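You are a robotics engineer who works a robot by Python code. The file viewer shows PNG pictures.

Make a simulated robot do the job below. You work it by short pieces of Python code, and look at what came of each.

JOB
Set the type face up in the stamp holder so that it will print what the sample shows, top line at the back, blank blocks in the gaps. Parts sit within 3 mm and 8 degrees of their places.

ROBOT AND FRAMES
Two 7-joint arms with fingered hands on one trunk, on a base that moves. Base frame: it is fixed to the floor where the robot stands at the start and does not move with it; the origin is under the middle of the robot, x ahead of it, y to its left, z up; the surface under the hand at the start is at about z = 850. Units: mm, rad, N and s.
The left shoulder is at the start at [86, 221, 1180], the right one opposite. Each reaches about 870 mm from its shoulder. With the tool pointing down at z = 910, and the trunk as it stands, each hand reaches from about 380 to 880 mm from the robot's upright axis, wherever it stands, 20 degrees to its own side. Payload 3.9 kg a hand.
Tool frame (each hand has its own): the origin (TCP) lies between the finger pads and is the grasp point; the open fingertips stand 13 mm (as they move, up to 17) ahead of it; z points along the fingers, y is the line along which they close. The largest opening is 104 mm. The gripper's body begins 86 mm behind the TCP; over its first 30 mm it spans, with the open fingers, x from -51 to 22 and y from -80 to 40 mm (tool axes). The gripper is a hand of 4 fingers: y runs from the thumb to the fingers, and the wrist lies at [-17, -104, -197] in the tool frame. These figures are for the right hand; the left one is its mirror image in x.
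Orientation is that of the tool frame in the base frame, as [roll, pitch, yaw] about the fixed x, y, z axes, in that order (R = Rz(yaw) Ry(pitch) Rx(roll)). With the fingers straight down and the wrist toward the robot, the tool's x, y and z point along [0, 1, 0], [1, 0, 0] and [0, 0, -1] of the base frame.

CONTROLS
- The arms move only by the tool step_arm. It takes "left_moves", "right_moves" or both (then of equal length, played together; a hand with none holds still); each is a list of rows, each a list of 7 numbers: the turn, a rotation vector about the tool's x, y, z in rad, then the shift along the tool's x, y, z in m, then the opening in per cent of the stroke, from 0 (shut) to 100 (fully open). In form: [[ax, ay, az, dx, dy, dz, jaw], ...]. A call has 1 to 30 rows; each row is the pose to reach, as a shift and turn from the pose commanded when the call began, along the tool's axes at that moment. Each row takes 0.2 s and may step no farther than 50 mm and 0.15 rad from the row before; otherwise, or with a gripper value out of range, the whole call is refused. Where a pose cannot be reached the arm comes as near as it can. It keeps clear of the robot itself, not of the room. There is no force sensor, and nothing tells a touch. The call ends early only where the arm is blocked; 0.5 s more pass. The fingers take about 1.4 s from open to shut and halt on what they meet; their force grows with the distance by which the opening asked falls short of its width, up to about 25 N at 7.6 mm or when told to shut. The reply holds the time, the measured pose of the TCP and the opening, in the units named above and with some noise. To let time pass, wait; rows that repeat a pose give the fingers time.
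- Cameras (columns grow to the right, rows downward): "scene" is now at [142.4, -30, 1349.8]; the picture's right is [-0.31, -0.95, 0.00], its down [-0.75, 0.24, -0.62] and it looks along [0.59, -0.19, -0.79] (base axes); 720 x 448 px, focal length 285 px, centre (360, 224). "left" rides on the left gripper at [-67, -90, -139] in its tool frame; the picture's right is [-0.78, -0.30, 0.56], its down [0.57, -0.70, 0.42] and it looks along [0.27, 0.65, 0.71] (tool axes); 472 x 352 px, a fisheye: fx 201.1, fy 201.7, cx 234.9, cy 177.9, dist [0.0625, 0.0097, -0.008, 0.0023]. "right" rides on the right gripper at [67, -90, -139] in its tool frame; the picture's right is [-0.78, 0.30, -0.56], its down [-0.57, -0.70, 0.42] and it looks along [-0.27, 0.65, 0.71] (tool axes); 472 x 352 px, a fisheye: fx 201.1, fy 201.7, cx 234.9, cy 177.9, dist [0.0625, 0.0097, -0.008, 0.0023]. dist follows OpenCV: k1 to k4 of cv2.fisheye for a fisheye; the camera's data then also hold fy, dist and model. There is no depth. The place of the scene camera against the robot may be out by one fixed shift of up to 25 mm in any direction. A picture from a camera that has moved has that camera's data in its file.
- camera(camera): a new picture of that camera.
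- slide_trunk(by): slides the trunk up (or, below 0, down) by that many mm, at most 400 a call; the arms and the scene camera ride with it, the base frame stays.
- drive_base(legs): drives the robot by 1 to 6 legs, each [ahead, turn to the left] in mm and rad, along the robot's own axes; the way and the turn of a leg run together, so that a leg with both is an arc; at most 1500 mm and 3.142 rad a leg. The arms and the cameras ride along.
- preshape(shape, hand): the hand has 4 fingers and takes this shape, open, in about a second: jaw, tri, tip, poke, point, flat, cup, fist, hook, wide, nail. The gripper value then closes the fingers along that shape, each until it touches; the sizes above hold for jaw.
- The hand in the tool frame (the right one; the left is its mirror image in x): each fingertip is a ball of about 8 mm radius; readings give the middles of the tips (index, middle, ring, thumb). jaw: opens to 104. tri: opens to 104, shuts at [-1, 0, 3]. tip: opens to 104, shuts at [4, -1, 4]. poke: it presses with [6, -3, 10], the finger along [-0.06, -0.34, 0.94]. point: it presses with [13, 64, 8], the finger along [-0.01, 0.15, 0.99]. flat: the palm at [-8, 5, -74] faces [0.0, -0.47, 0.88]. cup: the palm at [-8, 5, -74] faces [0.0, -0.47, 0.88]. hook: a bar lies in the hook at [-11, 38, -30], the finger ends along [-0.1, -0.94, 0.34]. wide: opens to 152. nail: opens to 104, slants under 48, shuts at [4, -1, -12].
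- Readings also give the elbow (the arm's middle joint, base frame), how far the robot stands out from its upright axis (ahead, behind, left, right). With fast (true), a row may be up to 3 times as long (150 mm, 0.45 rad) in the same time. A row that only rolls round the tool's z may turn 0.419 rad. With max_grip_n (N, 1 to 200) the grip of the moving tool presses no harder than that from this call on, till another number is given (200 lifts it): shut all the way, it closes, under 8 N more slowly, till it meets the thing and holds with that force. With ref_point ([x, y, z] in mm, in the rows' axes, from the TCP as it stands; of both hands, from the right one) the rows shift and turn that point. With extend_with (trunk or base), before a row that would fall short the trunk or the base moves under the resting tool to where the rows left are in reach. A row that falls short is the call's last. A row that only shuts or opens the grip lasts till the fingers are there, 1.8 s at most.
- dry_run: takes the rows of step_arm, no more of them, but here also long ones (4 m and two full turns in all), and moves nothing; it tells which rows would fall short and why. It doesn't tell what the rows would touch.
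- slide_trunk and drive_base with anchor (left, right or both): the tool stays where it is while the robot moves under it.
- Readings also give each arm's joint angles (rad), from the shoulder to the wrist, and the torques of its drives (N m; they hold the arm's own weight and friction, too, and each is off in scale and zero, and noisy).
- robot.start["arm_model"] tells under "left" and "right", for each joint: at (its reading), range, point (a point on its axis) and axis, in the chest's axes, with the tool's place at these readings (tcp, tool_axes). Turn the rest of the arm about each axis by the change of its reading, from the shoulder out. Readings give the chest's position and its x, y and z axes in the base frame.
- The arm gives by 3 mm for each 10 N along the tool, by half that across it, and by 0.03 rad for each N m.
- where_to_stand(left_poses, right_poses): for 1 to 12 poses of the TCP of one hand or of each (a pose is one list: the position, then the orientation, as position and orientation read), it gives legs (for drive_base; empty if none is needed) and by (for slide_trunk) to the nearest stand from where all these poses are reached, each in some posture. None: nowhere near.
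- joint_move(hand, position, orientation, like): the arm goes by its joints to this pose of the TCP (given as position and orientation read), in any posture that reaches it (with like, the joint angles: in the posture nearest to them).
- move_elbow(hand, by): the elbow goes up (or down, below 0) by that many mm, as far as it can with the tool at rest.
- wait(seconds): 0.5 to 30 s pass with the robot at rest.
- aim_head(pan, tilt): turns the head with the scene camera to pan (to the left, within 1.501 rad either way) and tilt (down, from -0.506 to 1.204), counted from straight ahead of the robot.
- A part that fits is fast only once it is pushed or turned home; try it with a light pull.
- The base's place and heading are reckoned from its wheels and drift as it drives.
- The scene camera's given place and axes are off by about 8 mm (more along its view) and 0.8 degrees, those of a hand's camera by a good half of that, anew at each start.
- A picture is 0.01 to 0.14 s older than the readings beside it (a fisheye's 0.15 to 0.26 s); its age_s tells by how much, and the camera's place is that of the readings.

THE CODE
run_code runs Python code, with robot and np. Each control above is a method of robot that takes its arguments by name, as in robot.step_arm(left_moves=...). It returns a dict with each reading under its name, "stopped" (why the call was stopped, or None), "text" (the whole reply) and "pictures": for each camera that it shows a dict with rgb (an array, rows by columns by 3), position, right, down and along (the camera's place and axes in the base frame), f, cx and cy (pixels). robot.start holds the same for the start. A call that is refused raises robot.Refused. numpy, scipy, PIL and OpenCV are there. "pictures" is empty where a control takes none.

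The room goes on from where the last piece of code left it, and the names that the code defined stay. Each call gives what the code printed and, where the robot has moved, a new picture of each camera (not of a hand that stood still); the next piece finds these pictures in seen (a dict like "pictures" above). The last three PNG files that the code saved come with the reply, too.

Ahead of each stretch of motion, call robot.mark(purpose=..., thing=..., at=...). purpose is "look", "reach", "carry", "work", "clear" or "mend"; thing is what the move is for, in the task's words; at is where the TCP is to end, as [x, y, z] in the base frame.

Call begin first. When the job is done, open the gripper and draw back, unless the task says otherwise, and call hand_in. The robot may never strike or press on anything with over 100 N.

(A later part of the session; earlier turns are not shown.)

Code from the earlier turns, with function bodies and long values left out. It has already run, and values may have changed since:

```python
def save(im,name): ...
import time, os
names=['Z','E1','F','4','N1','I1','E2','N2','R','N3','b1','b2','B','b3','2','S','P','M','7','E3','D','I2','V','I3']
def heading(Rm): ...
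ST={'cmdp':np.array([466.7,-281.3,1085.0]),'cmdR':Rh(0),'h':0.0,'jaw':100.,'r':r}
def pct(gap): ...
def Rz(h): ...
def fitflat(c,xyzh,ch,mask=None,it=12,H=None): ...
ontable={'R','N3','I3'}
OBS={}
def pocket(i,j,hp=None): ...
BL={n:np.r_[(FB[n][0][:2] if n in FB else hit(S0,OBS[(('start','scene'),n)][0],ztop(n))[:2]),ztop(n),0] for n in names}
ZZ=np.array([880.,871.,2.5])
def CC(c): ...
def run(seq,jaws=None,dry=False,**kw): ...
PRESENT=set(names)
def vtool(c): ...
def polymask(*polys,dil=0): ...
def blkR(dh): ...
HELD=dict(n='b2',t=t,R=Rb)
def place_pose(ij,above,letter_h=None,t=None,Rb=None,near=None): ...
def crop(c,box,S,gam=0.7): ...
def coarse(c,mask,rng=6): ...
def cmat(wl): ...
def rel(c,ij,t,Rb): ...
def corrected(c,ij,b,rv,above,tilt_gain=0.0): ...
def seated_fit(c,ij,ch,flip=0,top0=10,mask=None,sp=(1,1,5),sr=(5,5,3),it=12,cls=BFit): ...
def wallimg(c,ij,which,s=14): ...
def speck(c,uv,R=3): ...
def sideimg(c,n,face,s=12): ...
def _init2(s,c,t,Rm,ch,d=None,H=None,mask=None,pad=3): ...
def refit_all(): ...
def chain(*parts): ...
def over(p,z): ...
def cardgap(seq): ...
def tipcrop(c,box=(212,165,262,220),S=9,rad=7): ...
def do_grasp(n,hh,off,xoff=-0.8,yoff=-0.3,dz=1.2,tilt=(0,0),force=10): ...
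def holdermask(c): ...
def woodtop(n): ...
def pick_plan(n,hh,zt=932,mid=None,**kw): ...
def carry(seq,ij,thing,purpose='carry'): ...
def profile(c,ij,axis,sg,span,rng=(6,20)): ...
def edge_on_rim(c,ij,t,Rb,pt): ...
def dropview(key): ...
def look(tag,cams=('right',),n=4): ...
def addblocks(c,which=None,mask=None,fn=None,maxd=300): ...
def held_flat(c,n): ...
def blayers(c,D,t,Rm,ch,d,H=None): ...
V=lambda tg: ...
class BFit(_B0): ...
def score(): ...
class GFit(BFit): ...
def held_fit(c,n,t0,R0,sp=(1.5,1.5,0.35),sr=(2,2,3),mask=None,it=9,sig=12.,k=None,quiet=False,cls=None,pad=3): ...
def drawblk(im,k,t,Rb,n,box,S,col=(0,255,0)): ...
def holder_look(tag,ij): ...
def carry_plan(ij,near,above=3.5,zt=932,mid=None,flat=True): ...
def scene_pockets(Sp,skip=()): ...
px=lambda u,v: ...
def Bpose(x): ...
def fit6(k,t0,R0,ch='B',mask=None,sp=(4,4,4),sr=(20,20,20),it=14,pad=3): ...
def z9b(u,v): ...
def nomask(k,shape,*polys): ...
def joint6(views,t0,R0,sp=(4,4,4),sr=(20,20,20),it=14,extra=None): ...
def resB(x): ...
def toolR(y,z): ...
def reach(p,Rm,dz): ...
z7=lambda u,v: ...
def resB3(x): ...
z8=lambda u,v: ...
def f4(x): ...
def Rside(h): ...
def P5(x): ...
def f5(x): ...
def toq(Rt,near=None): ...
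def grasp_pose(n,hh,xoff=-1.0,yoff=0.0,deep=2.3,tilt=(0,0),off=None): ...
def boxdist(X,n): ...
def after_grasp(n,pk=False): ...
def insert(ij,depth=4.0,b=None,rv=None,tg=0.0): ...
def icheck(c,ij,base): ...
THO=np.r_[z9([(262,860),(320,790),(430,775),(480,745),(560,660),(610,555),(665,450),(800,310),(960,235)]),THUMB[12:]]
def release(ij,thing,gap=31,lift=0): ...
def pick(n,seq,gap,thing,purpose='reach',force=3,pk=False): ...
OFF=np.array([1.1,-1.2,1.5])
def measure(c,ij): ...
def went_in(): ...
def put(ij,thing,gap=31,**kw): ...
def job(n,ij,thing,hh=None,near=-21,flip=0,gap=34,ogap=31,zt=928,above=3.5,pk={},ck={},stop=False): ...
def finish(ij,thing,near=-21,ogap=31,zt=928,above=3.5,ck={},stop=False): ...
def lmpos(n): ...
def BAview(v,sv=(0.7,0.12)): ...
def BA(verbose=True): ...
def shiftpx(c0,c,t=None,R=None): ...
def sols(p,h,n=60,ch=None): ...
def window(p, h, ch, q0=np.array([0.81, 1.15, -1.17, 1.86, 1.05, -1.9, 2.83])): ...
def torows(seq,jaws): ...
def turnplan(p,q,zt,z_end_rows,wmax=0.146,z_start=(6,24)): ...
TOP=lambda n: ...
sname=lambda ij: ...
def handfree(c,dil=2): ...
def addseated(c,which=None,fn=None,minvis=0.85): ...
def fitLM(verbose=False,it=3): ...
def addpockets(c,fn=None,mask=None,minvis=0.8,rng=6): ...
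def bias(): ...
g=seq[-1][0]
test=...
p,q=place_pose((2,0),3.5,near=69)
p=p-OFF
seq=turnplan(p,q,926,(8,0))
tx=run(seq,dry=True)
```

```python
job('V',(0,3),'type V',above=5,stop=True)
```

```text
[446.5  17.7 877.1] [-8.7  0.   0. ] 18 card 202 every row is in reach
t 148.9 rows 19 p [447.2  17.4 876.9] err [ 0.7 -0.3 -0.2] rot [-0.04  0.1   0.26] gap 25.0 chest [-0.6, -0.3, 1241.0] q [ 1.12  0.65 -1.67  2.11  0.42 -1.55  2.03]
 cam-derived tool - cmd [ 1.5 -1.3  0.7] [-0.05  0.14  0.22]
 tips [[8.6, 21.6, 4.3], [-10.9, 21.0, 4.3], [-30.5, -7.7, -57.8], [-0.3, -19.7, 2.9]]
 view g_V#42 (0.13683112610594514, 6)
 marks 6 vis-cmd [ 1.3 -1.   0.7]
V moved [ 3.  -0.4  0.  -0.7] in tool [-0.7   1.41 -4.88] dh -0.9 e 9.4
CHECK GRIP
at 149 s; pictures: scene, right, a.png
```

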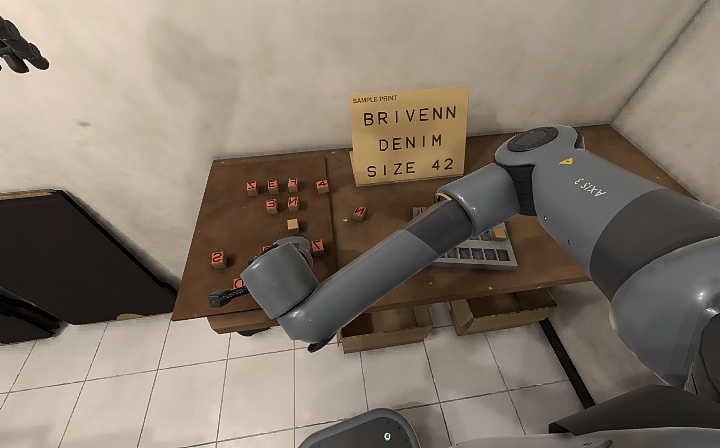

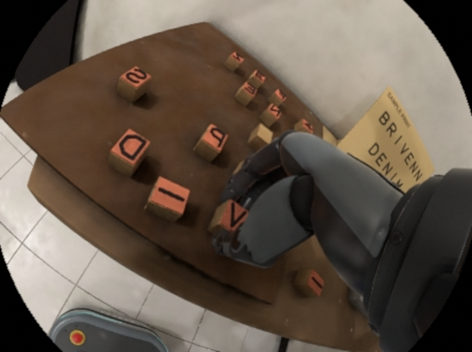

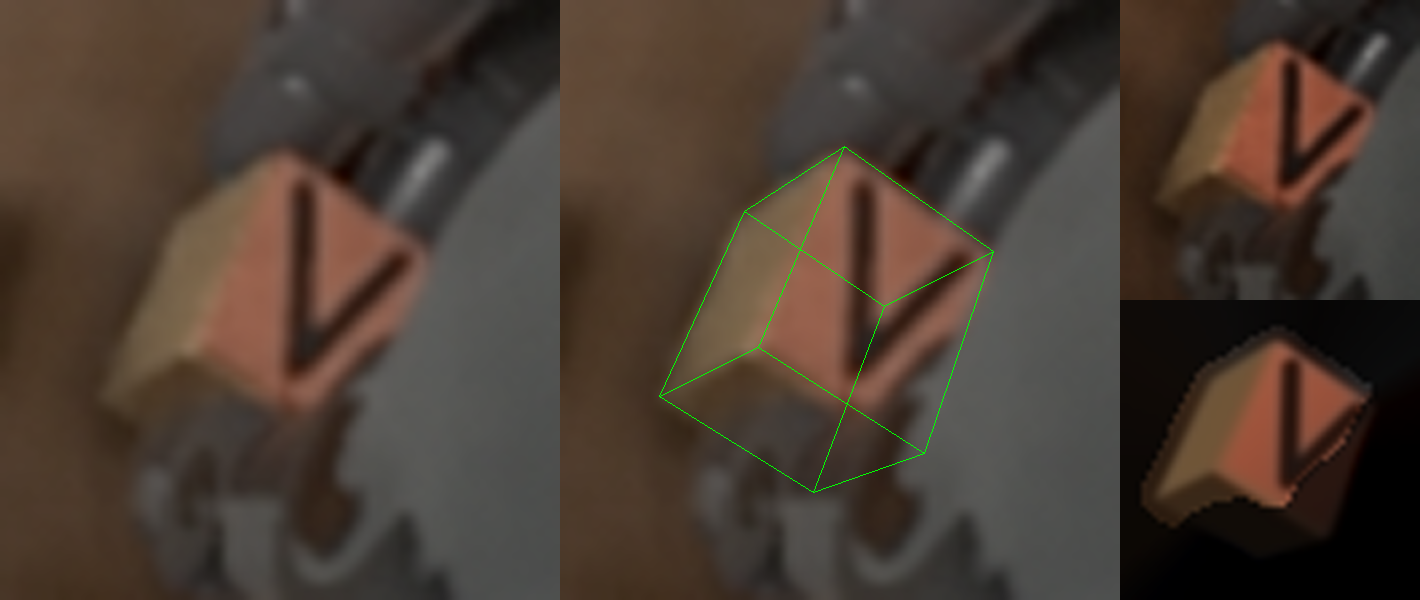

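```python
def finish(ij,thing,near=-21,ogap=31,zt=928,above=3.5,ck={},stop=False):
    seq=carry_plan(ij,near,zt=zt,above=above,**ck)
    if 'every row' not in run(seq,dry=True) or cardgap(seq)<15: print('NO REACH'); return
    if carry(seq,ij,thing) is None: return
    if stop or HELD['spread']>1.0 or np.abs(HELD['b'][:2]).max()>3 or np.abs(HELD['rv']).max()>5: print('CHECK HOVER'); return
    return put(ij,thing,ogap,b=HELD['b']+bias()*0.8,depth=min(4.8,HELD['t'][2]+(20.4 if HELD['n'][0]=='b' else 22.5)-12.9))
def job(n,ij,thing,hh=None,near=-21,flip=0,gap=34,ogap=31,zt=928,above=3.5,pk={},ck={},stop=False):
    hh=BL[n][3] if hh is None else hh; kw=dict(xoff=-1.0,yoff=-0.3,deep=2.0); kw.update(pk)
    seq=pick_plan(n,hh,zt=zt,**kw)
    if 'every row' not in run(seq,dry=True) or cardgap(seq)<15: print('NO REACH'); return
    pick(n,seq,gap,thing); HELD['flip']=flip; t=HELD['t']; top=t[2]+(0 if n[0]=='b' else 2)
    if ST['r']['right_finger_gap']<12 or abs(t[0]+1)>2.3 or abs(t[1]+0.5)>3 or not -3.8<top<-0.6: print('CHECK GRIP'); return
    os.replace('a.png','g.png')
    return finish(ij,thing,near,ogap,zt,above,ck,stop)
HELD['flip']=0
finish((0,3),'type V',above=5,stop=True)
```

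```text
[ 485.2 -378.6  891.6] [-20.5   0.    0. ] 14 card 111 every row is in reach
t 152.2 rows 14 p [ 484.4 -379.1  893. ] err [-0.8 -0.5  1.4] rot [-0.12  0.01  0.06] gap 22.7 chest [-0.5, -0.2, 1242.4] q [ 0.88  1.74 -1.64  2.2   0.32 -0.75  1.81]
 tips [[8.6, 20.5, 2.8], [-11.1, 20.3, 3.8], [-29.8, -5.4, -60.2], [-0.3, -19.7, 2.9]] elbow [139.3, -502.9, 1291.1]
 cam-derived tool - cmd [ 0.  -1.4  0.8] [-0.13  0.03  0.02]
 coarse [-1.  0.  0.] pockets 9
 seated marks {(1, 6): [-0.1, 0.1, -0.4], (1, 0): [-0.0, -0.3, 0.0], (0, 0): [0.1, -0.4, 0.4], (0, 2): [-0.3, -0.2, -1.3], (2, 0): [-0.2, -0.8, 0.7]}
 view p_V#43 (0.26522288898449864, 14)
 vis-cmd [ 0.97 -1.19  1.24] VN [-0.12 -1.13  0.09  0.02 -0.07 -0.06]
 held change [ 0.57 -0.78  0.04  0.17 -0.52  1.24] bottom [ 0.36 -0.85  0.04] e 9.2
  free   [-0.9   0.29  4.7 ] [-0.59 -0.07 -1.3 ]
  notilt [-0.84  0.48  4.67] [-0.07 -0.24 -1.17]
  differential [-0.56  0.7   4.9 ] [ 0.35 -1.58 -0.65]
  as gripped [-0.05 -0.06  4.75] [-0.06 -0.23 -0.06]
  => foot [-0.77  0.49  4.76] turn [-0.1  -0.63 -1.04]
CHECK HOVER
at 152 s; pictures: scene, right, b.png
```

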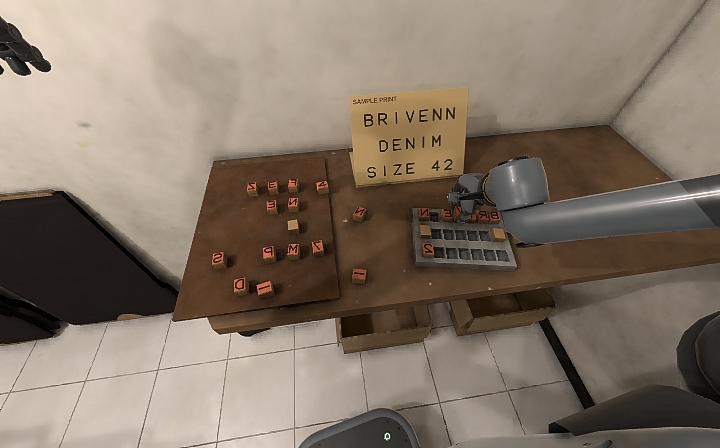

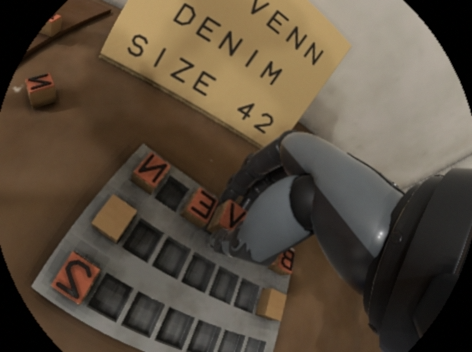

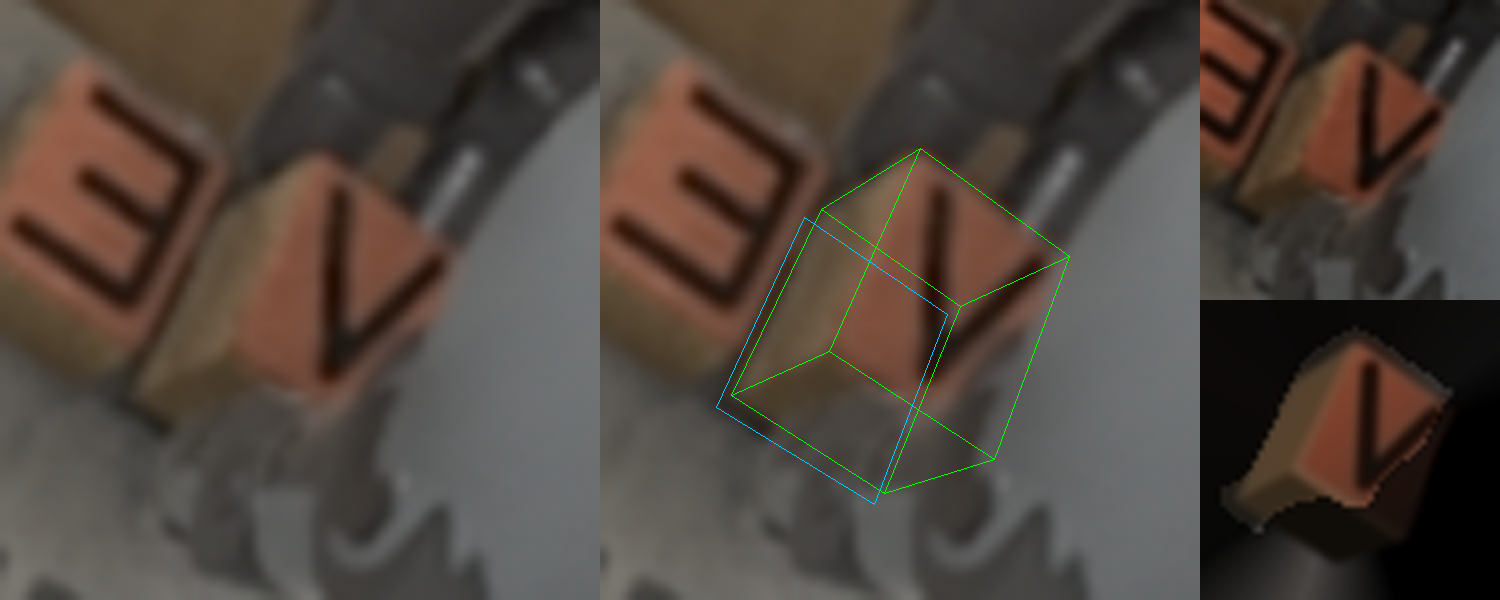

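```python
fitLM(True); BA(); measure(HELD['c'],(0,3))
def dep(): return min(4.8,HELD['t'][2]+(20.4 if HELD['n'][0]=='b' else 22.5)-12.9)
put((0,3),'type V',31,b=HELD['b']+bias()*0.8,depth=dep())
```

```text
s16 [-0.19 -0.19 12.82] 6
s10 [-0.67  0.52 13.03] 11
s00 [-0.1  -0.53 15.07] 7
s02 [-0.09 -0.09 14.81] 4
s20 [-0.19 -0.52 14.78] 1
 view p_V#43 (0.1720522550567832, 14)
 held change [ 0.57 -0.78  0.04  0.17 -0.52  1.24] bottom [ 0.36 -0.85  0.04] e 9.2
  free   [-0.89  0.21  4.63] [-0.56 -0.09 -1.3 ]
  notilt [-0.83  0.4   4.6 ] [-0.04 -0.26 -1.17]
  differential [-0.55  0.62  4.83] [ 0.38 -1.6  -0.65]
  as gripped [-0.04 -0.14  4.67] [-0.04 -0.26 -0.06]
  => foot [-0.76  0.41  4.69] turn [-0.08 -0.65 -1.04]
t 153.0 rows 3 p [ 486.5 -380.2  884.1] err [ 0.9 -0.8  1.9] rot [-0.08  0.12  0.05] gap 23.5 chest [-0.5, 0.2, 1242.5] q [ 0.87  1.72 -1.64  2.17  0.3  -0.73  1.81]
 cam-derived tool - cmd [ 2.6 -1.6  3. ] [-0.14 -0.02 -0.15]
 coarse [1.5 0.  0. ] pockets 8
 seated marks {(1, 6): [-0.2, 0.2, -1.1], (1, 0): [0.1, -0.3, -0.1], (0, 0): [-0.0, -0.3, 0.2], (0, 2): [-0.2, -0.2, -1.2], (2, 0): [0.2, -0.2, 0.7]}
 view i_V#44 (0.1796543367605708, 13)
 held back by [-0.02 -0.14  2.13] TCP over rim 15.0 foot if unmoved [ 0.08 -0.19 -2.45] [ 0.32 -1.49  0.28] shift px [0.65 0.14]
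t 154.3 rows 1 p [ 486.7 -380.5  884.1] err [ 1.1 -1.1  1.9] rot [-0.07 -0.01 -0.01] gap 28.0 chest [-0.5, 0.1, 1242.4] q [ 0.87  1.72 -1.64  2.17  0.3  -0.73  1.81]
 cam-derived tool - cmd [ 2.8 -1.9  3. ] [-0.13 -0.01 -0.17]
 coarse [ 1.5 -0.5  0. ] pockets 8
 seated marks {(1, 6): [-0.1, -0.1, -1.4], (1, 0): [0.2, -0.1, 0.1], (0, 0): [0.2, -0.2, 0.1], (0, 2): [0.0, -0.2, -1.4], (2, 0): [0.0, -0.0, 0.7]}
 view o_V#45 (0.16473268647739284, 13)
 seated: xy [ 1.5 -0.3] top over rim 13.4 tilt,turn [ 1.  -0.9  0.6] e 8.0
at 154 s; pictures: scene, right, b.png, c.png, a.png
```

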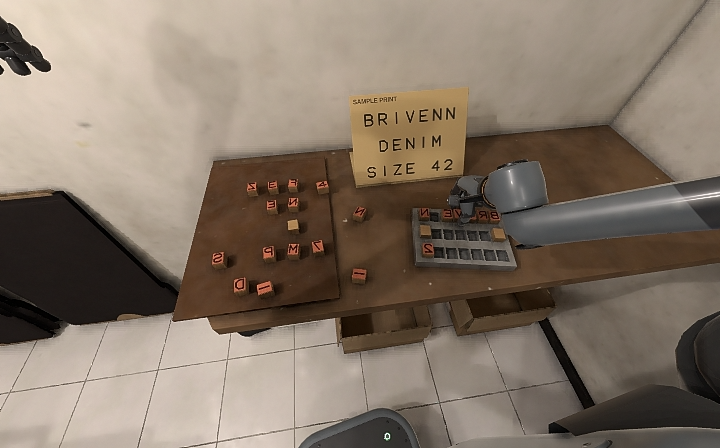

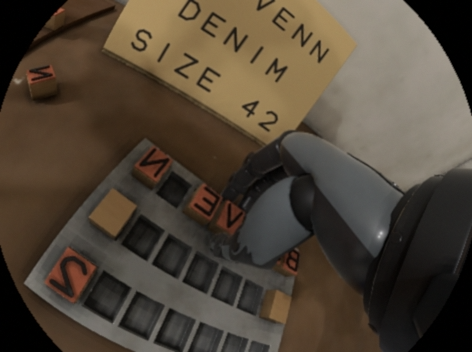

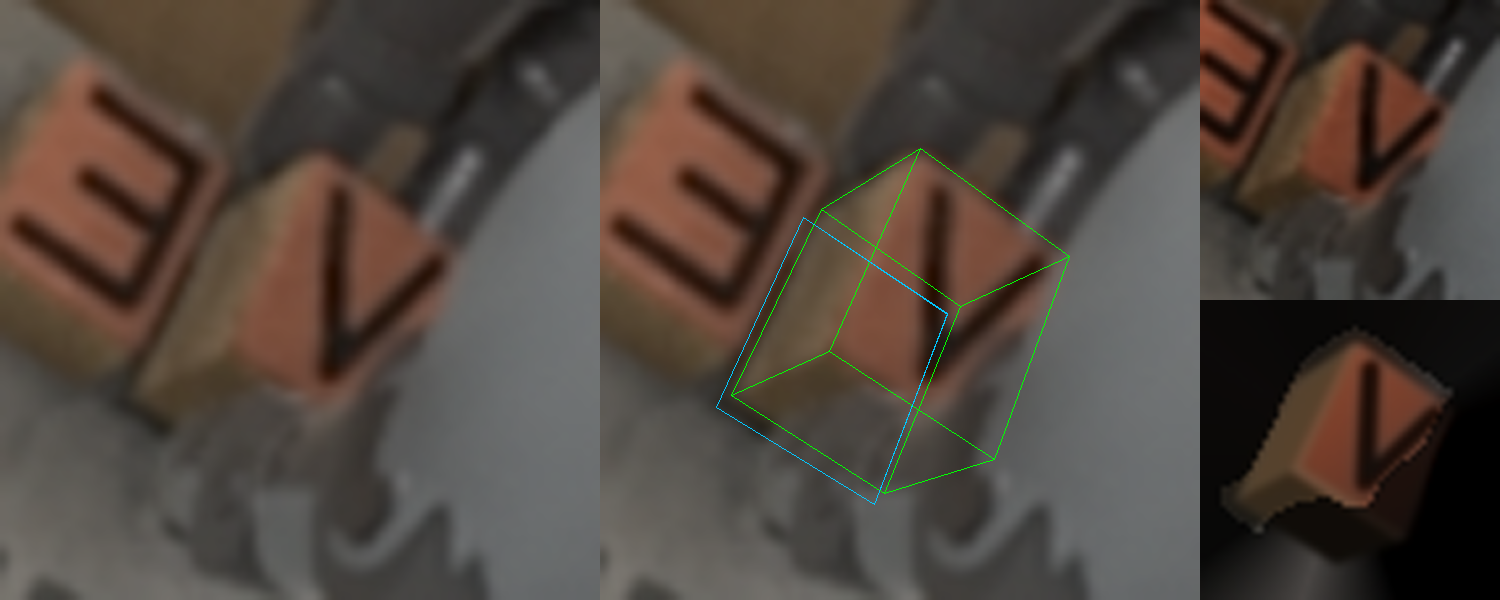

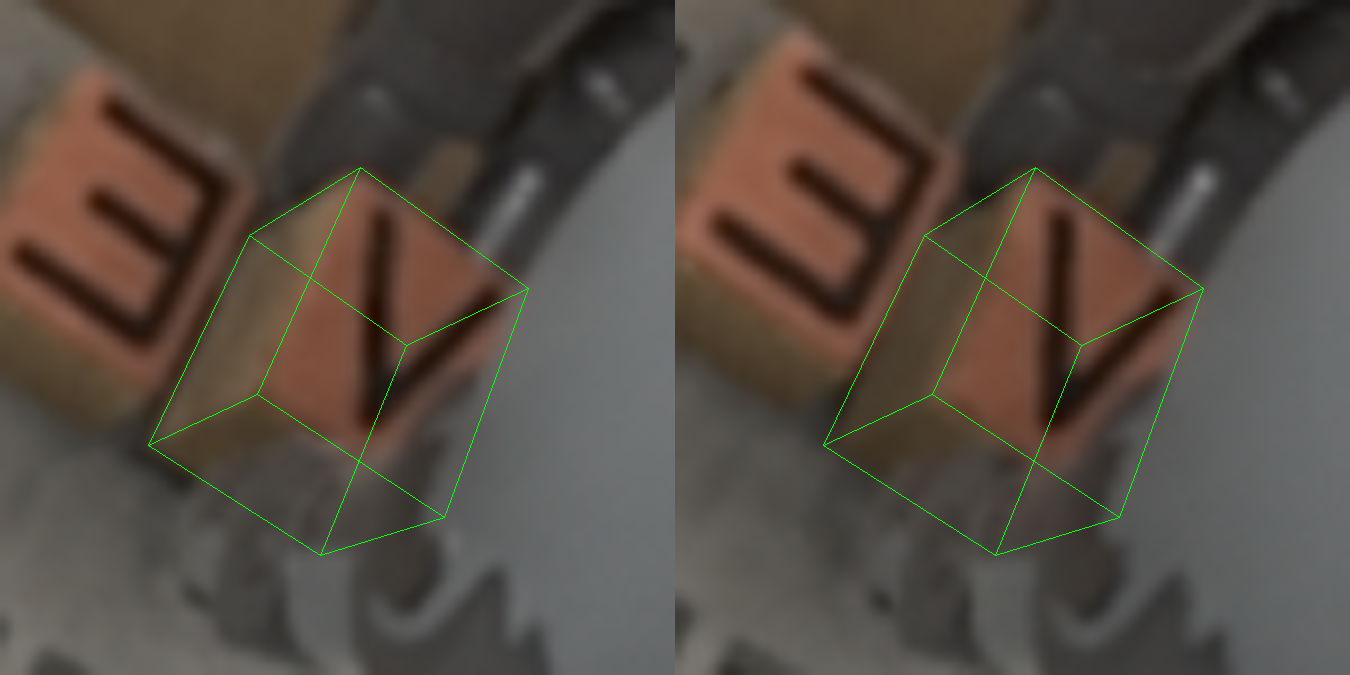

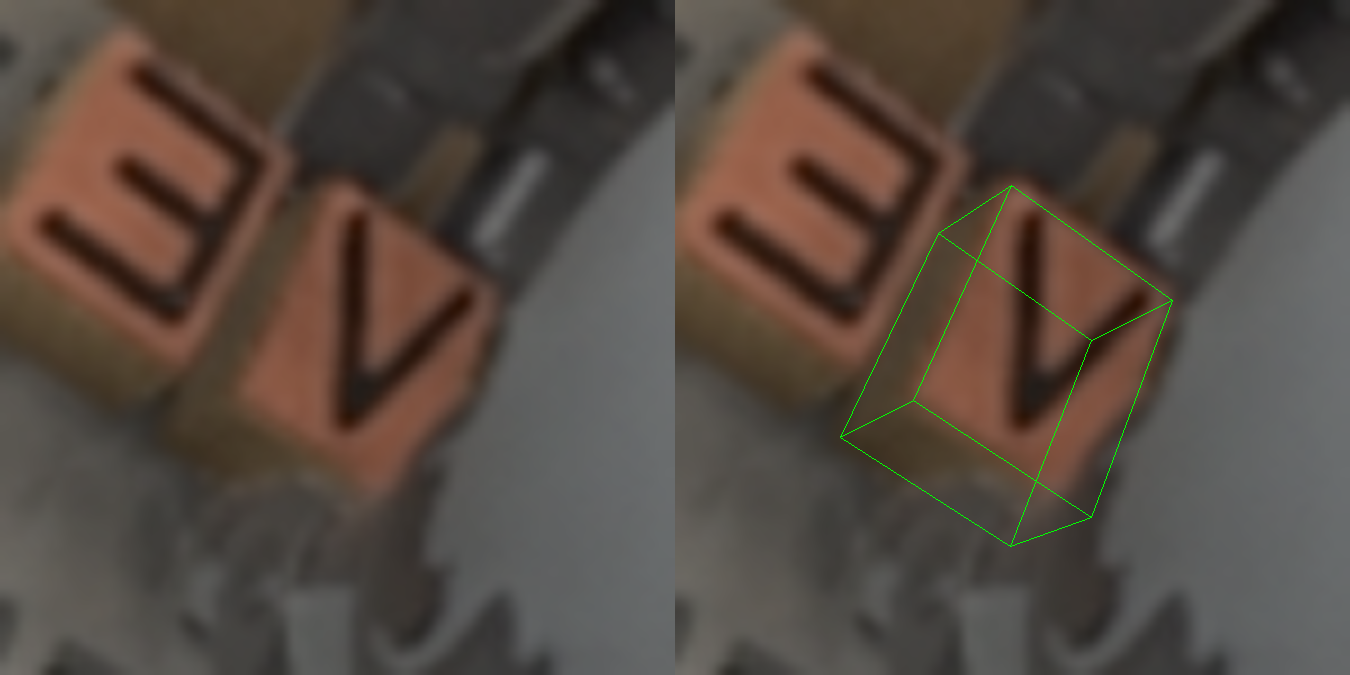

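```python
fitLM(); job('N3',(0,1),'type N',above=5)
```

```text
[ 576.1 -164.2  868.3] [-42.5   0.    0. ] 13 card 63 every row is in reach
t 158.3 rows 14 p [ 577.4 -165.2  868.6] err [ 1.3 -1.   0.3] rot [0.06 0.15 0.24] gap 24.2 chest [-0.3, -0.3, 1240.5] q [ 1.12  0.91 -1.58  1.87  0.64 -1.46  2.17]
 cam-derived tool - cmd [ 1.7 -2.6  0.1] [-0.08  0.09  0.12]
 tips [[8.8, 19.6, 3.4], [-10.3, 19.9, 4.5], [-30.1, -7.0, -56.9], [0.6, -20.5, 3.2]]
 view g_N3#46 (0.05233552233599826, 3)
 marks 3 vis-cmd [ 1.6 -1.3  0.3]
N3 moved [ 1.2 -1.6  0.   0.3] in tool [-1.41  0.7  -5.33] dh 0.1 e 6.9
[ 505.8 -327.9  891.1] [-21.5   0.    0. ] 9 card 65 every row is in reach
t 160.6 rows 9 p [ 506.5 -328.9  892.8] err [ 0.7 -1.   1.7] rot [-0.01 -0.03 -0.15] gap 24.2 chest [-0.9, -0.1, 1242.9] q [ 0.92  1.59 -1.6   2.2   0.38 -0.92  1.82]
 tips [[8.8, 19.6, 3.4], [-10.3, 19.9, 4.5], [-29.8, -5.8, -57.8], [0.6, -20.5, 3.2]] elbow [174.2, -497.2, 1267.1]
 cam-derived tool - cmd [ 0.3 -1.3  1.8] [-0.11 -0.15 -0.2 ]
 coarse [-1.5  0.   0. ] pockets 5
 seated marks {(1, 6): [0.1, -0.5, -0.7], (1, 0): [-0.0, 0.0, -0.4], (0, 6): [-0.1, -0.8, -1.5], (0, 5): [0.1, -1.5, -0.1], (0, 0): [0.4, 0.1, 0.7], (2, 0): [-0.3, 0.1, 0.8]}
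 view p_N3#47 (0.1699373182949942, 11)
 vis-cmd [ 1.71 -1.73  0.68] VN [-0.1  -0.33  1.67 -0.08  0.08  0.05]
 held change [ 0.22  0.02  0.09  0.94 -0.38  1.32] bottom [ 0.07 -0.35  0.08] e 6.6
  free   [ 0.48 -0.18  4.09] [-0.32  0.69 -1.4 ]
  notilt [ 0.82 -0.01  4.06] [ 0.05 -0.26 -1.27]
  differential [0.97 0.23 4.17] [ 0.5  -0.84 -1.12]
  as gripped [ 0.84 -0.25  4.18] [ 0.05 -0.26 -0.08]
  => foot [0.76 0.01 4.11] turn [ 0.08 -0.14 -1.27]
t 161.5 rows 3 p [ 506.7 -328.5  883.7] err [ 1.8 -0.7  1. ] rot [-0.03 -0.09  0.07] gap 24.5 chest [0.4, 0.8, 1242.9] q [ 0.91  1.58 -1.6   2.18  0.35 -0.89  1.82]
 cam-derived tool - cmd [ 2.3 -1.4  1.9] [-0.11 -0.11 -0.12]
 coarse [0.5 1.  0. ] pockets 4
 seated marks {(1, 6): [-0.1, 0.0, -0.3], (1, 0): [-0.1, -0.2, 0.5], (0, 6): [-0.6, -0.1, -0.4], (0, 5): [-0.6, -0.8, 0.1], (0, 0): [-0.2, -0.3, 0.0], (2, 0): [0.1, -0.2, 0.4]}
 view i_N3#48 (0.17692099545599418, 10)
 held back by [0.33 0.32 1.98] TCP over rim 14.9 foot if unmoved [ 0.44  0.27 -2.22] [ 0.39 -0.76  0.19] shift px [ 0.11 -0.31]
t 162.5 rows 1 p [ 505.4 -327.7  883.6] err [0.5 0.1 0.9] rot [-0.03 -0.09  0.07] gap 29.8 chest [0.1, 1.0, 1242.8] q [ 0.91  1.58 -1.61  2.18  0.35 -0.89  1.82]
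 cam-derived tool - cmd [ 1.6 -0.7  2.5] [-0.08 -0.03 -0.  ]
 coarse [ 0.5 -1.   0. ] pockets 5
 seated marks {(1, 6): [0.0, -0.7, -1.1], (1, 0): [0.0, 0.0, 0.1], (0, 6): [-0.1, -0.5, 0.4], (0, 5): [0.1, -1.2, 0.6], (2, 0): [-0.2, 0.0, 0.3]}
 view o_N3#49 (0.15291071823797875, 10)
 seated: xy [ 0.9 -0.2] top over rim 13.1 tilt,turn [-0.1  0.3 -0.2] e 7.9
at 163 s; pictures: scene, right, b.png, c.png, a.png
```

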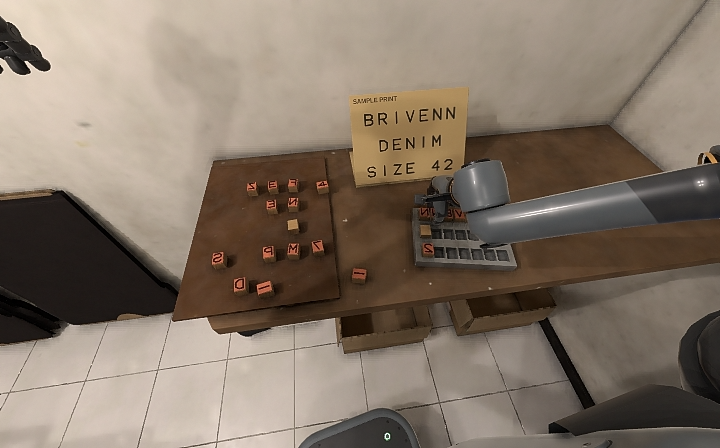

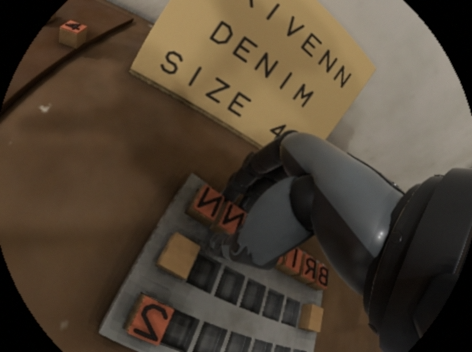

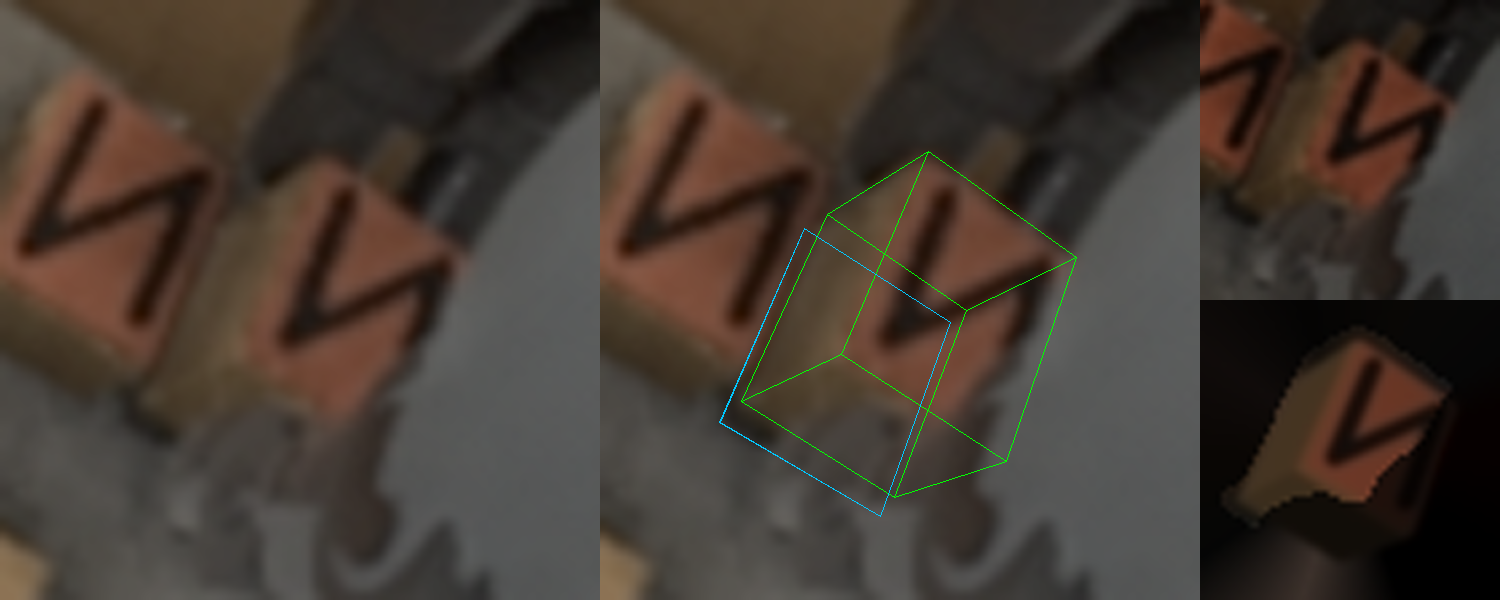

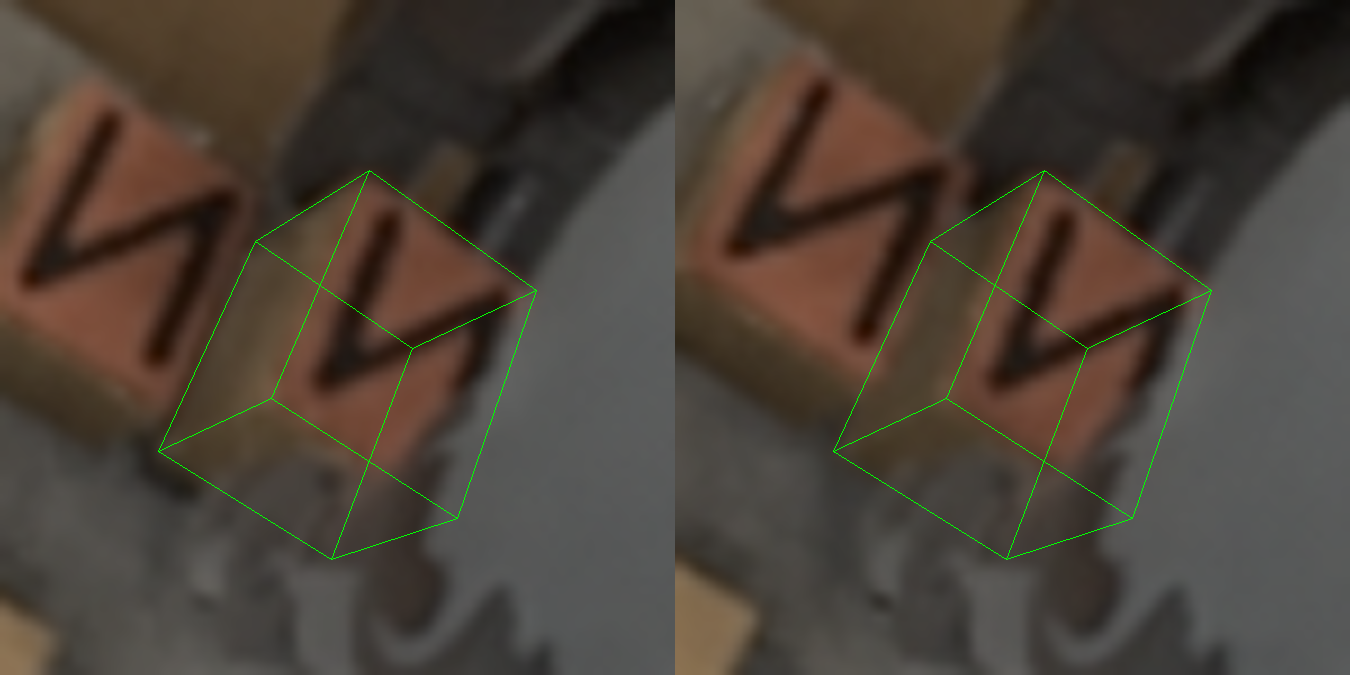

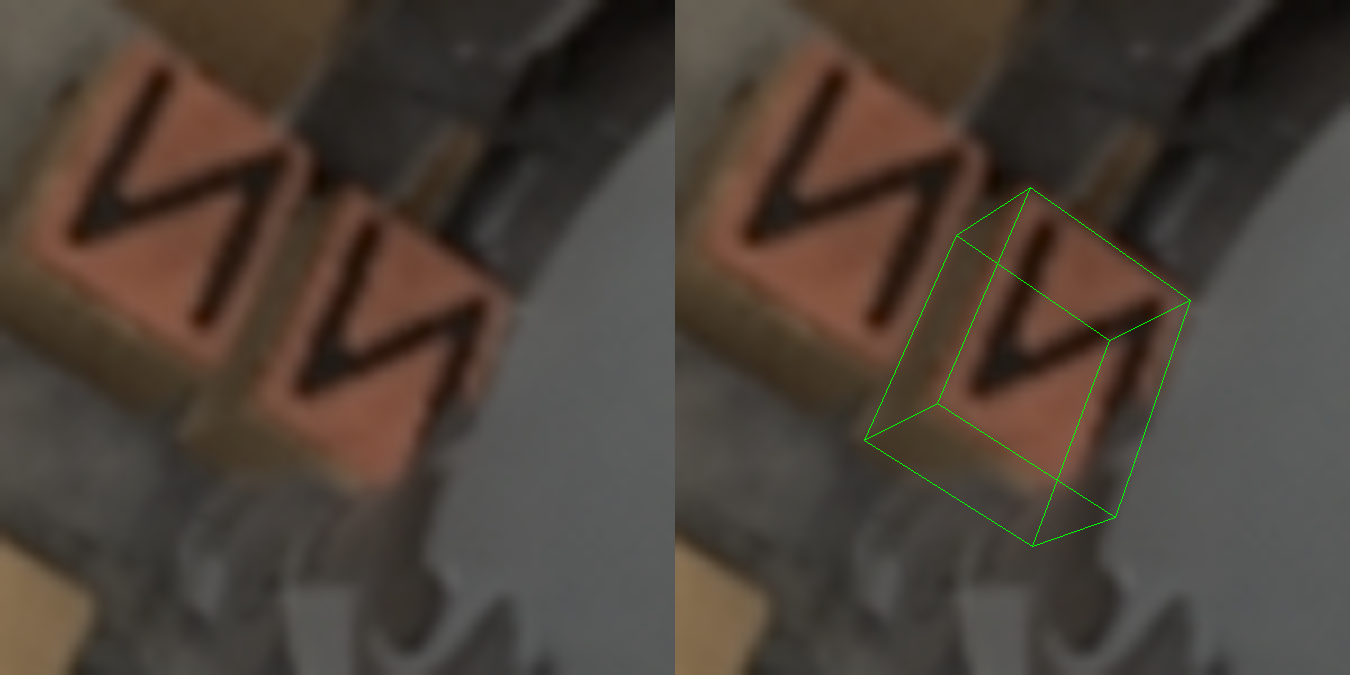

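```python
fitLM()
seq=pick_plan('E1',-5,zt=928,xoff=-1.0,yoff=-0.3,deep=2.0)
g=seq[-1][0]; s=np.array([535,-185,869.]); p=pocket(1,4)+[0,0,21]
test=[seq[4],seq[10],seq[-1],(over(g,926),[-5,0,0])]+[(over(g+(s-g)*k,926),[-5+80*k,0,0]) for k in (.25,.5,.75,1)]+[(s,[75,0,0]),(s+[0,0,26],[75,0,0]),(s+[0,0,26],[45,0,0]),(s+[0,0,26],[15,0,0]),(s+[0,0,26],[-15,0,0]),(s,[-15,0,0]),(over(s,926),[-15,0,0])]+[(over(s+(p-s)*k,926),[-15+83.6*k,0,0]) for k in (.25,.5,.75,1)]+[(p,[68.6,0,0]),(p-[0,0,8],[68.6,0,0])]
tx=run(test,dry=True); print(tx,cardgap(test))
if 'every row' in tx and 'every row' in run(seq,dry=True) and cardgap(seq)>15:
    c=pick('E1',seq,34,'type E',force=3); print(ST['r']['right_finger_gap'], HELD['t'])
```

```text
[722.5  23.  877.1] [-5.  0.  0.] 17 card 52 every row is in reach
every row is in reach 77
t 167.1 rows 18 p [722.   21.5 878.5] err [-0.5 -1.5  1.4] rot [ 0.04 -0.15 -0.03] gap 23.1 chest [-0.3, 0.7, 1241.4] q [ 1.31  0.3  -1.59  1.    0.82 -0.94  1.42]
 cam-derived tool - cmd [ 1.8 -0.8  0.9] [-0.01 -0.12 -0.11]
 tips [[8.5, 19.6, 4.5], [-11.1, 18.5, 3.9], [-30.5, -6.8, -56.3], [-0.5, -22.2, 2.6]]
  skip Z [ 1.6 -0.5  0.   2.1] 8.8
 view g_E1#50 (0.10644975175019729, 3)
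 marks 3 vis-cmd [ 1.9 -0.6  0.7]
E1 moved [-1.1 -0.2  0.  -1.1] in tool [-1.53 -2.35 -4.88] dh 178.9 e 9.7
23.1 [-1.52980579 -2.35358601 -4.88362802]
at 167 s; pictures: scene, right, a.png
```

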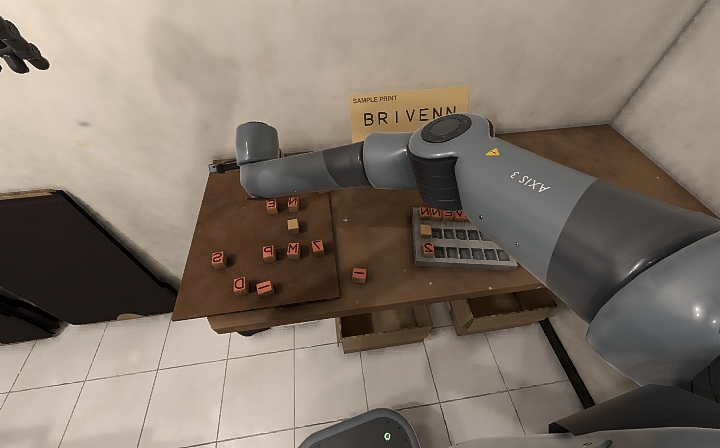

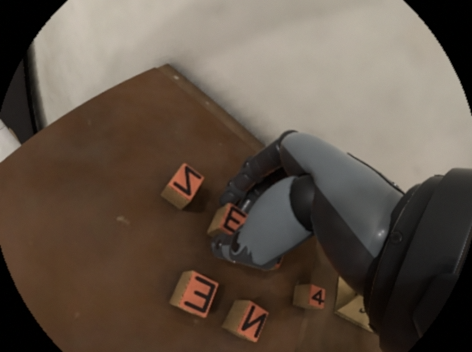

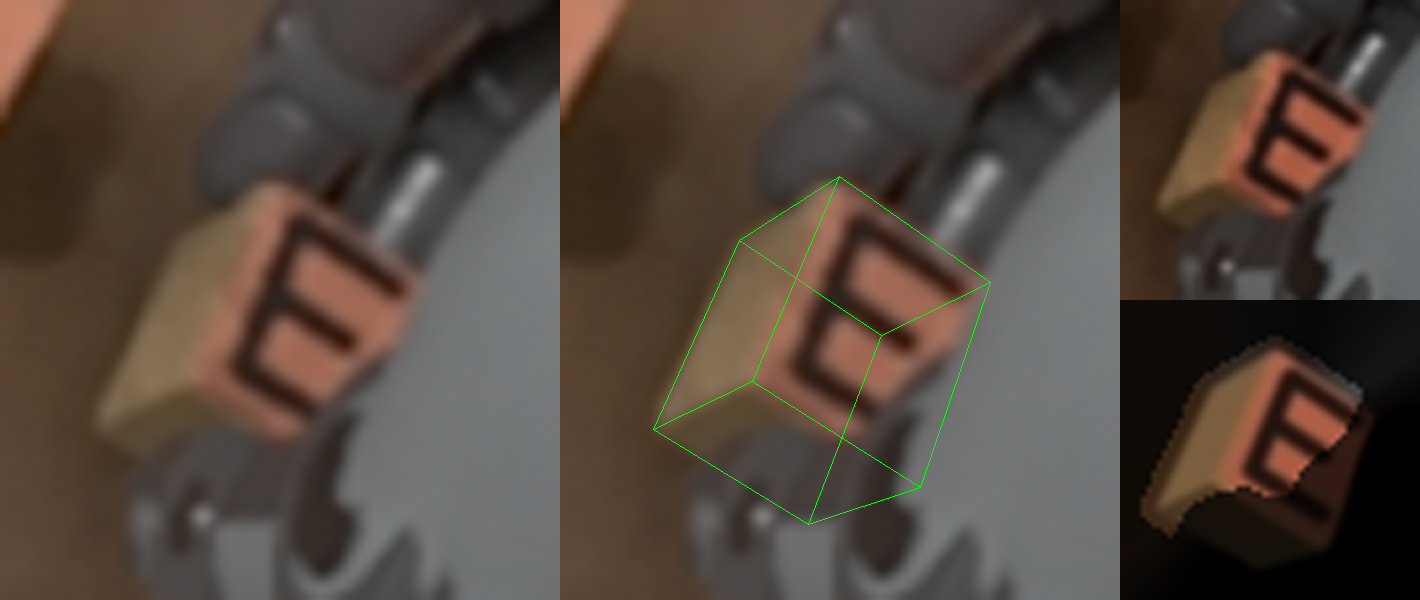

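```python
s=np.array([535,-185,ZZ[1]+HELD['t'][2]-0.9]); q=np.array([75.,0,0])
seq=turnplan(s,q,922,(22,8,2,0))
tx=run(seq,dry=True); print(len(seq),s.round(1),cardgap(seq),tx,max(np.linalg.norm(a[0]-b[0]) for a,b in zip(seq,seq[1:])))
for a,b in seq: print(a.round(0),b[0].round(0),end='; ')
if 'every row' in tx and cardgap(seq)>15:
    robot.mark(purpose='carry',thing='type E (set down to turn it)',at=s.round().tolist())
    r=run(seq); c=look('d_E1'); o=addblocks(c); BA(); print(o,(vtool(c)[0]-ST['cmdp']).round(1)); held_fit(c,'E1',HELD['t'],HELD['R'],cls=BFit)
    foot=vtool(c)[0][2]+(-HELD['t'][2])-22.5-(ZZ[1]-22.5); print('foot over table',foot)
    if r['right_finger_gap']>15 and foot<2.0:
        robot.mark(purpose='clear',thing='type E',at=s.round().tolist()); run([(s,q)],[pct(35)])
        c=look('od_E1'); o=addblocks(c); BA(); p_,Rm=vtool(c)
        x,e,F=fitflat(CC(c),np.r_[(p_+Rm@HELD['t'])[:2],ZZ[1],heading(Rm)+179],'E',mask=~polymask(THO),it=12); print(x.round(1),e)
        box=(195,180,265,255); save(np.hstack([crop(c,box,8),drawblk(crop(c,box,8),CC(c),x[:3],Rz(x[3]),'E1',box,8)]),'a.png')
```

```text
17 [ 535.  -185.   868.1] 103 every row is in reach 36.41499489113005
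[722.  23. 883.] -5.0; [720.  21. 901.] -2.0; [711.  10. 916.] 5.0; [694.  -9. 922.] 12.0; [670. -35. 922.] 20.0; [645. -62. 922.] 28.0; [621. -90. 922.] 35.0; [ 597. -117.  922.] 43.0; [ 574. -142.  922.] 50.0; [ 556. -162.  922.] 58.0; [ 544. -175.  922.] 66.0; [ 537. -183.  918.] 72.0; [ 535. -185.  909.] 75.0; [ 535. -185.  890.] 75.0; [ 535. -185.  876.] 75.0; [ 535. -185.  870.] 75.0; [ 535. -185.  868.] 75.0; t 171.0 rows 17 p [ 536.2 -186.4  868.7] err [ 1.2 -1.4  0.6] rot [-0.22  0.18 -0.22] gap 22.9 chest [0.5, -1.5, 1248.0] q [ 1.18  1.23 -1.57  1.8   2.01 -0.57 -0.85]
 cam-derived tool - cmd [ 0.9 -0.8  2.6] [-0.13  0.06 -0.32]
  skip M [ 0.5  2.5  0.  -0.2] 17.8
 view d_E1#51 (0.05809317077433644, 2)
{'7': [0.2, 2.1, 0.1], 'I3': [-0.1, 1.5, 0.4]} [ 0.8 -1.6  2. ]
 held change [-0.98  1.94 -0.11  0.02 -0.55  1.79] bottom [-1.2   1.93 -0.11] e 10.7
foot over table 1.104740529987339
t 172.3 rows 1 p [ 536.4 -186.4  868.6] err [ 1.4 -1.4  0.5] rot [-0.22  0.18 -0.22] gap 34.3 chest [0.3, -1.6, 1248.1] q [ 1.18  1.23 -1.57  1.8   2.01 -0.57 -0.85]
 cam-derived tool - cmd [ 1.1 -0.8  2.5] [-0.11  0.06 -0.35]
  skip M [ 0.6  2.9  0.  -0.2] 17.3
 view od_E1#52 (0.058634002591367, 2)
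[ 538.2 -187.7  873.9  252.4] 9.531099624272269
at 172 s; pictures: scene, right, a.png
```

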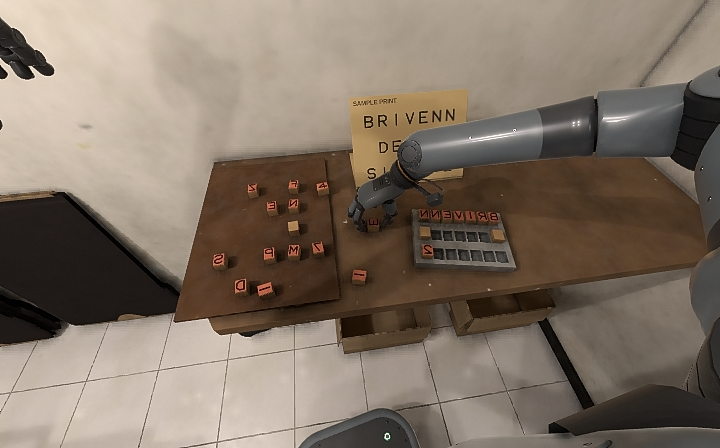

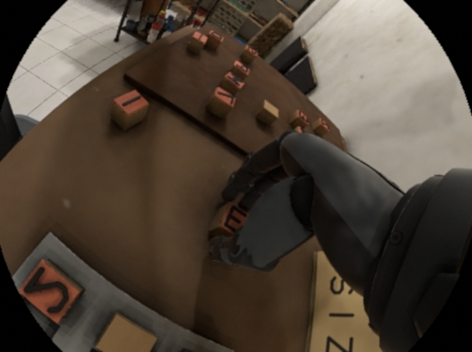

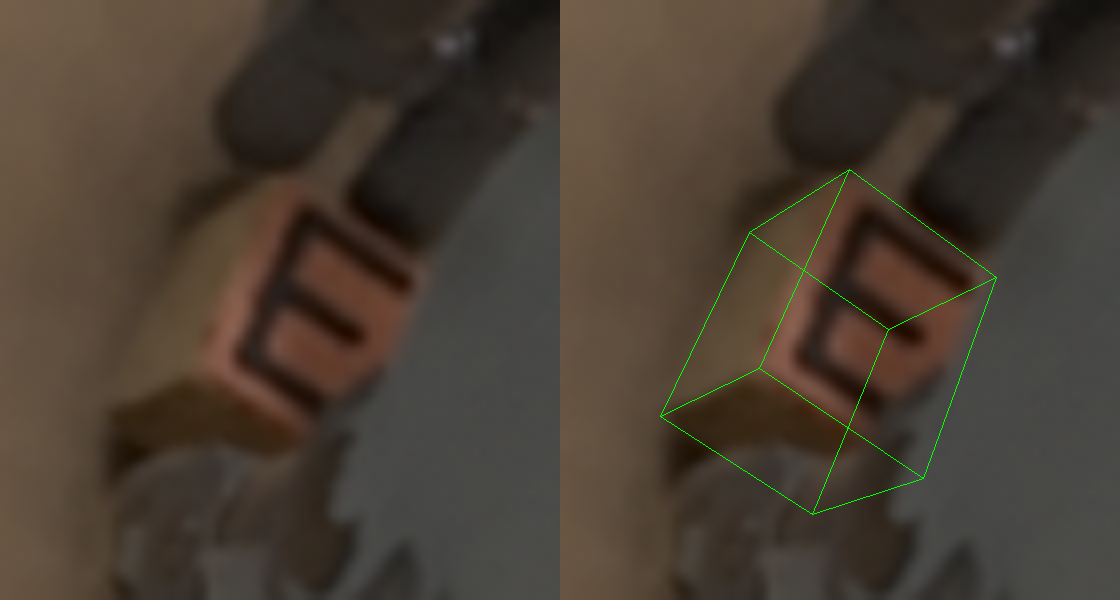

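```python
for k in [k for k in OBS if k[1]=='E1']: OBS[(k[0],'E1o')]=OBS.pop(k)
names.append('E1o'); BL['E1o']=BL['E1'].copy(); BL['E1']=np.array([x[0],x[1],ZZ[1],x[3]-360]); 
(ontable.add if isinstance(ontable,set) else ontable.append)('E1'); PRESENT.add('E1')
hh=BL['E1'][3]+90; g,q=grasp_pose('E1',hh,xoff=-1.0,yoff=-0.3,deep=2.0); s0=ST['cmdp'].copy(); h0=ST['h']; D_=h0-hh
seq=[(s0+[0,0,8],[h0,0,0]),(s0+[0,0,23],[h0-2,0,0]),(s0+[0,0,28],[h0-10,0,0])]+[(s0+[0,0,28],[h0-10-(D_-20)*k,0,0]) for k in (.24,.55,.83,1)]+[(g+[0,0,26],[hh+2,0,0]),(g+[0,0,15],q),(g+[0,0,5],q),(g,q)]
tx=run(seq,dry=True); print(g.round(1),q,tx,cardgap(seq))
if 'every row' in tx: c=pick('E1',seq,31,'type E',force=3); print(ST['r']['right_finger_gap'], HELD['t'])
```

```text
[ 537.8 -186.1  868.3] [-17.62610484   0.           0.        ] every row is in reach 83
t 176.2 rows 12 p [ 538.2 -185.8  869.5] err [0.4 0.3 1.2] rot [ 0.1   0.12 -0.01] gap 18.1 chest [0.7, 0.5, 1248.0] q [ 0.8   1.12 -1.38  2.06  0.36 -1.23  1.75]
 cam-derived tool - cmd [ 1.6 -0.5  0.8] [ 0.23  0.   -0.19]
 tips [[8.1, 14.9, 4.0], [-11.0, 17.1, 2.9], [-30.2, -8.1, -55.9], [-0.4, -19.5, 3.0]]
 view g_E1#53 (0.07108295641463329, 5)
 marks 5 vis-cmd [1.9 0.2 0.9]
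E1 moved [-1.6  1.2  0.   1. ] in tool [-1.5  -2.87 -4.7 ] dh -88.8 e 8.9
18.1 [-1.49893216 -2.86553889 -4.70279759]
at 176 s; pictures: scene, right, a.png
```

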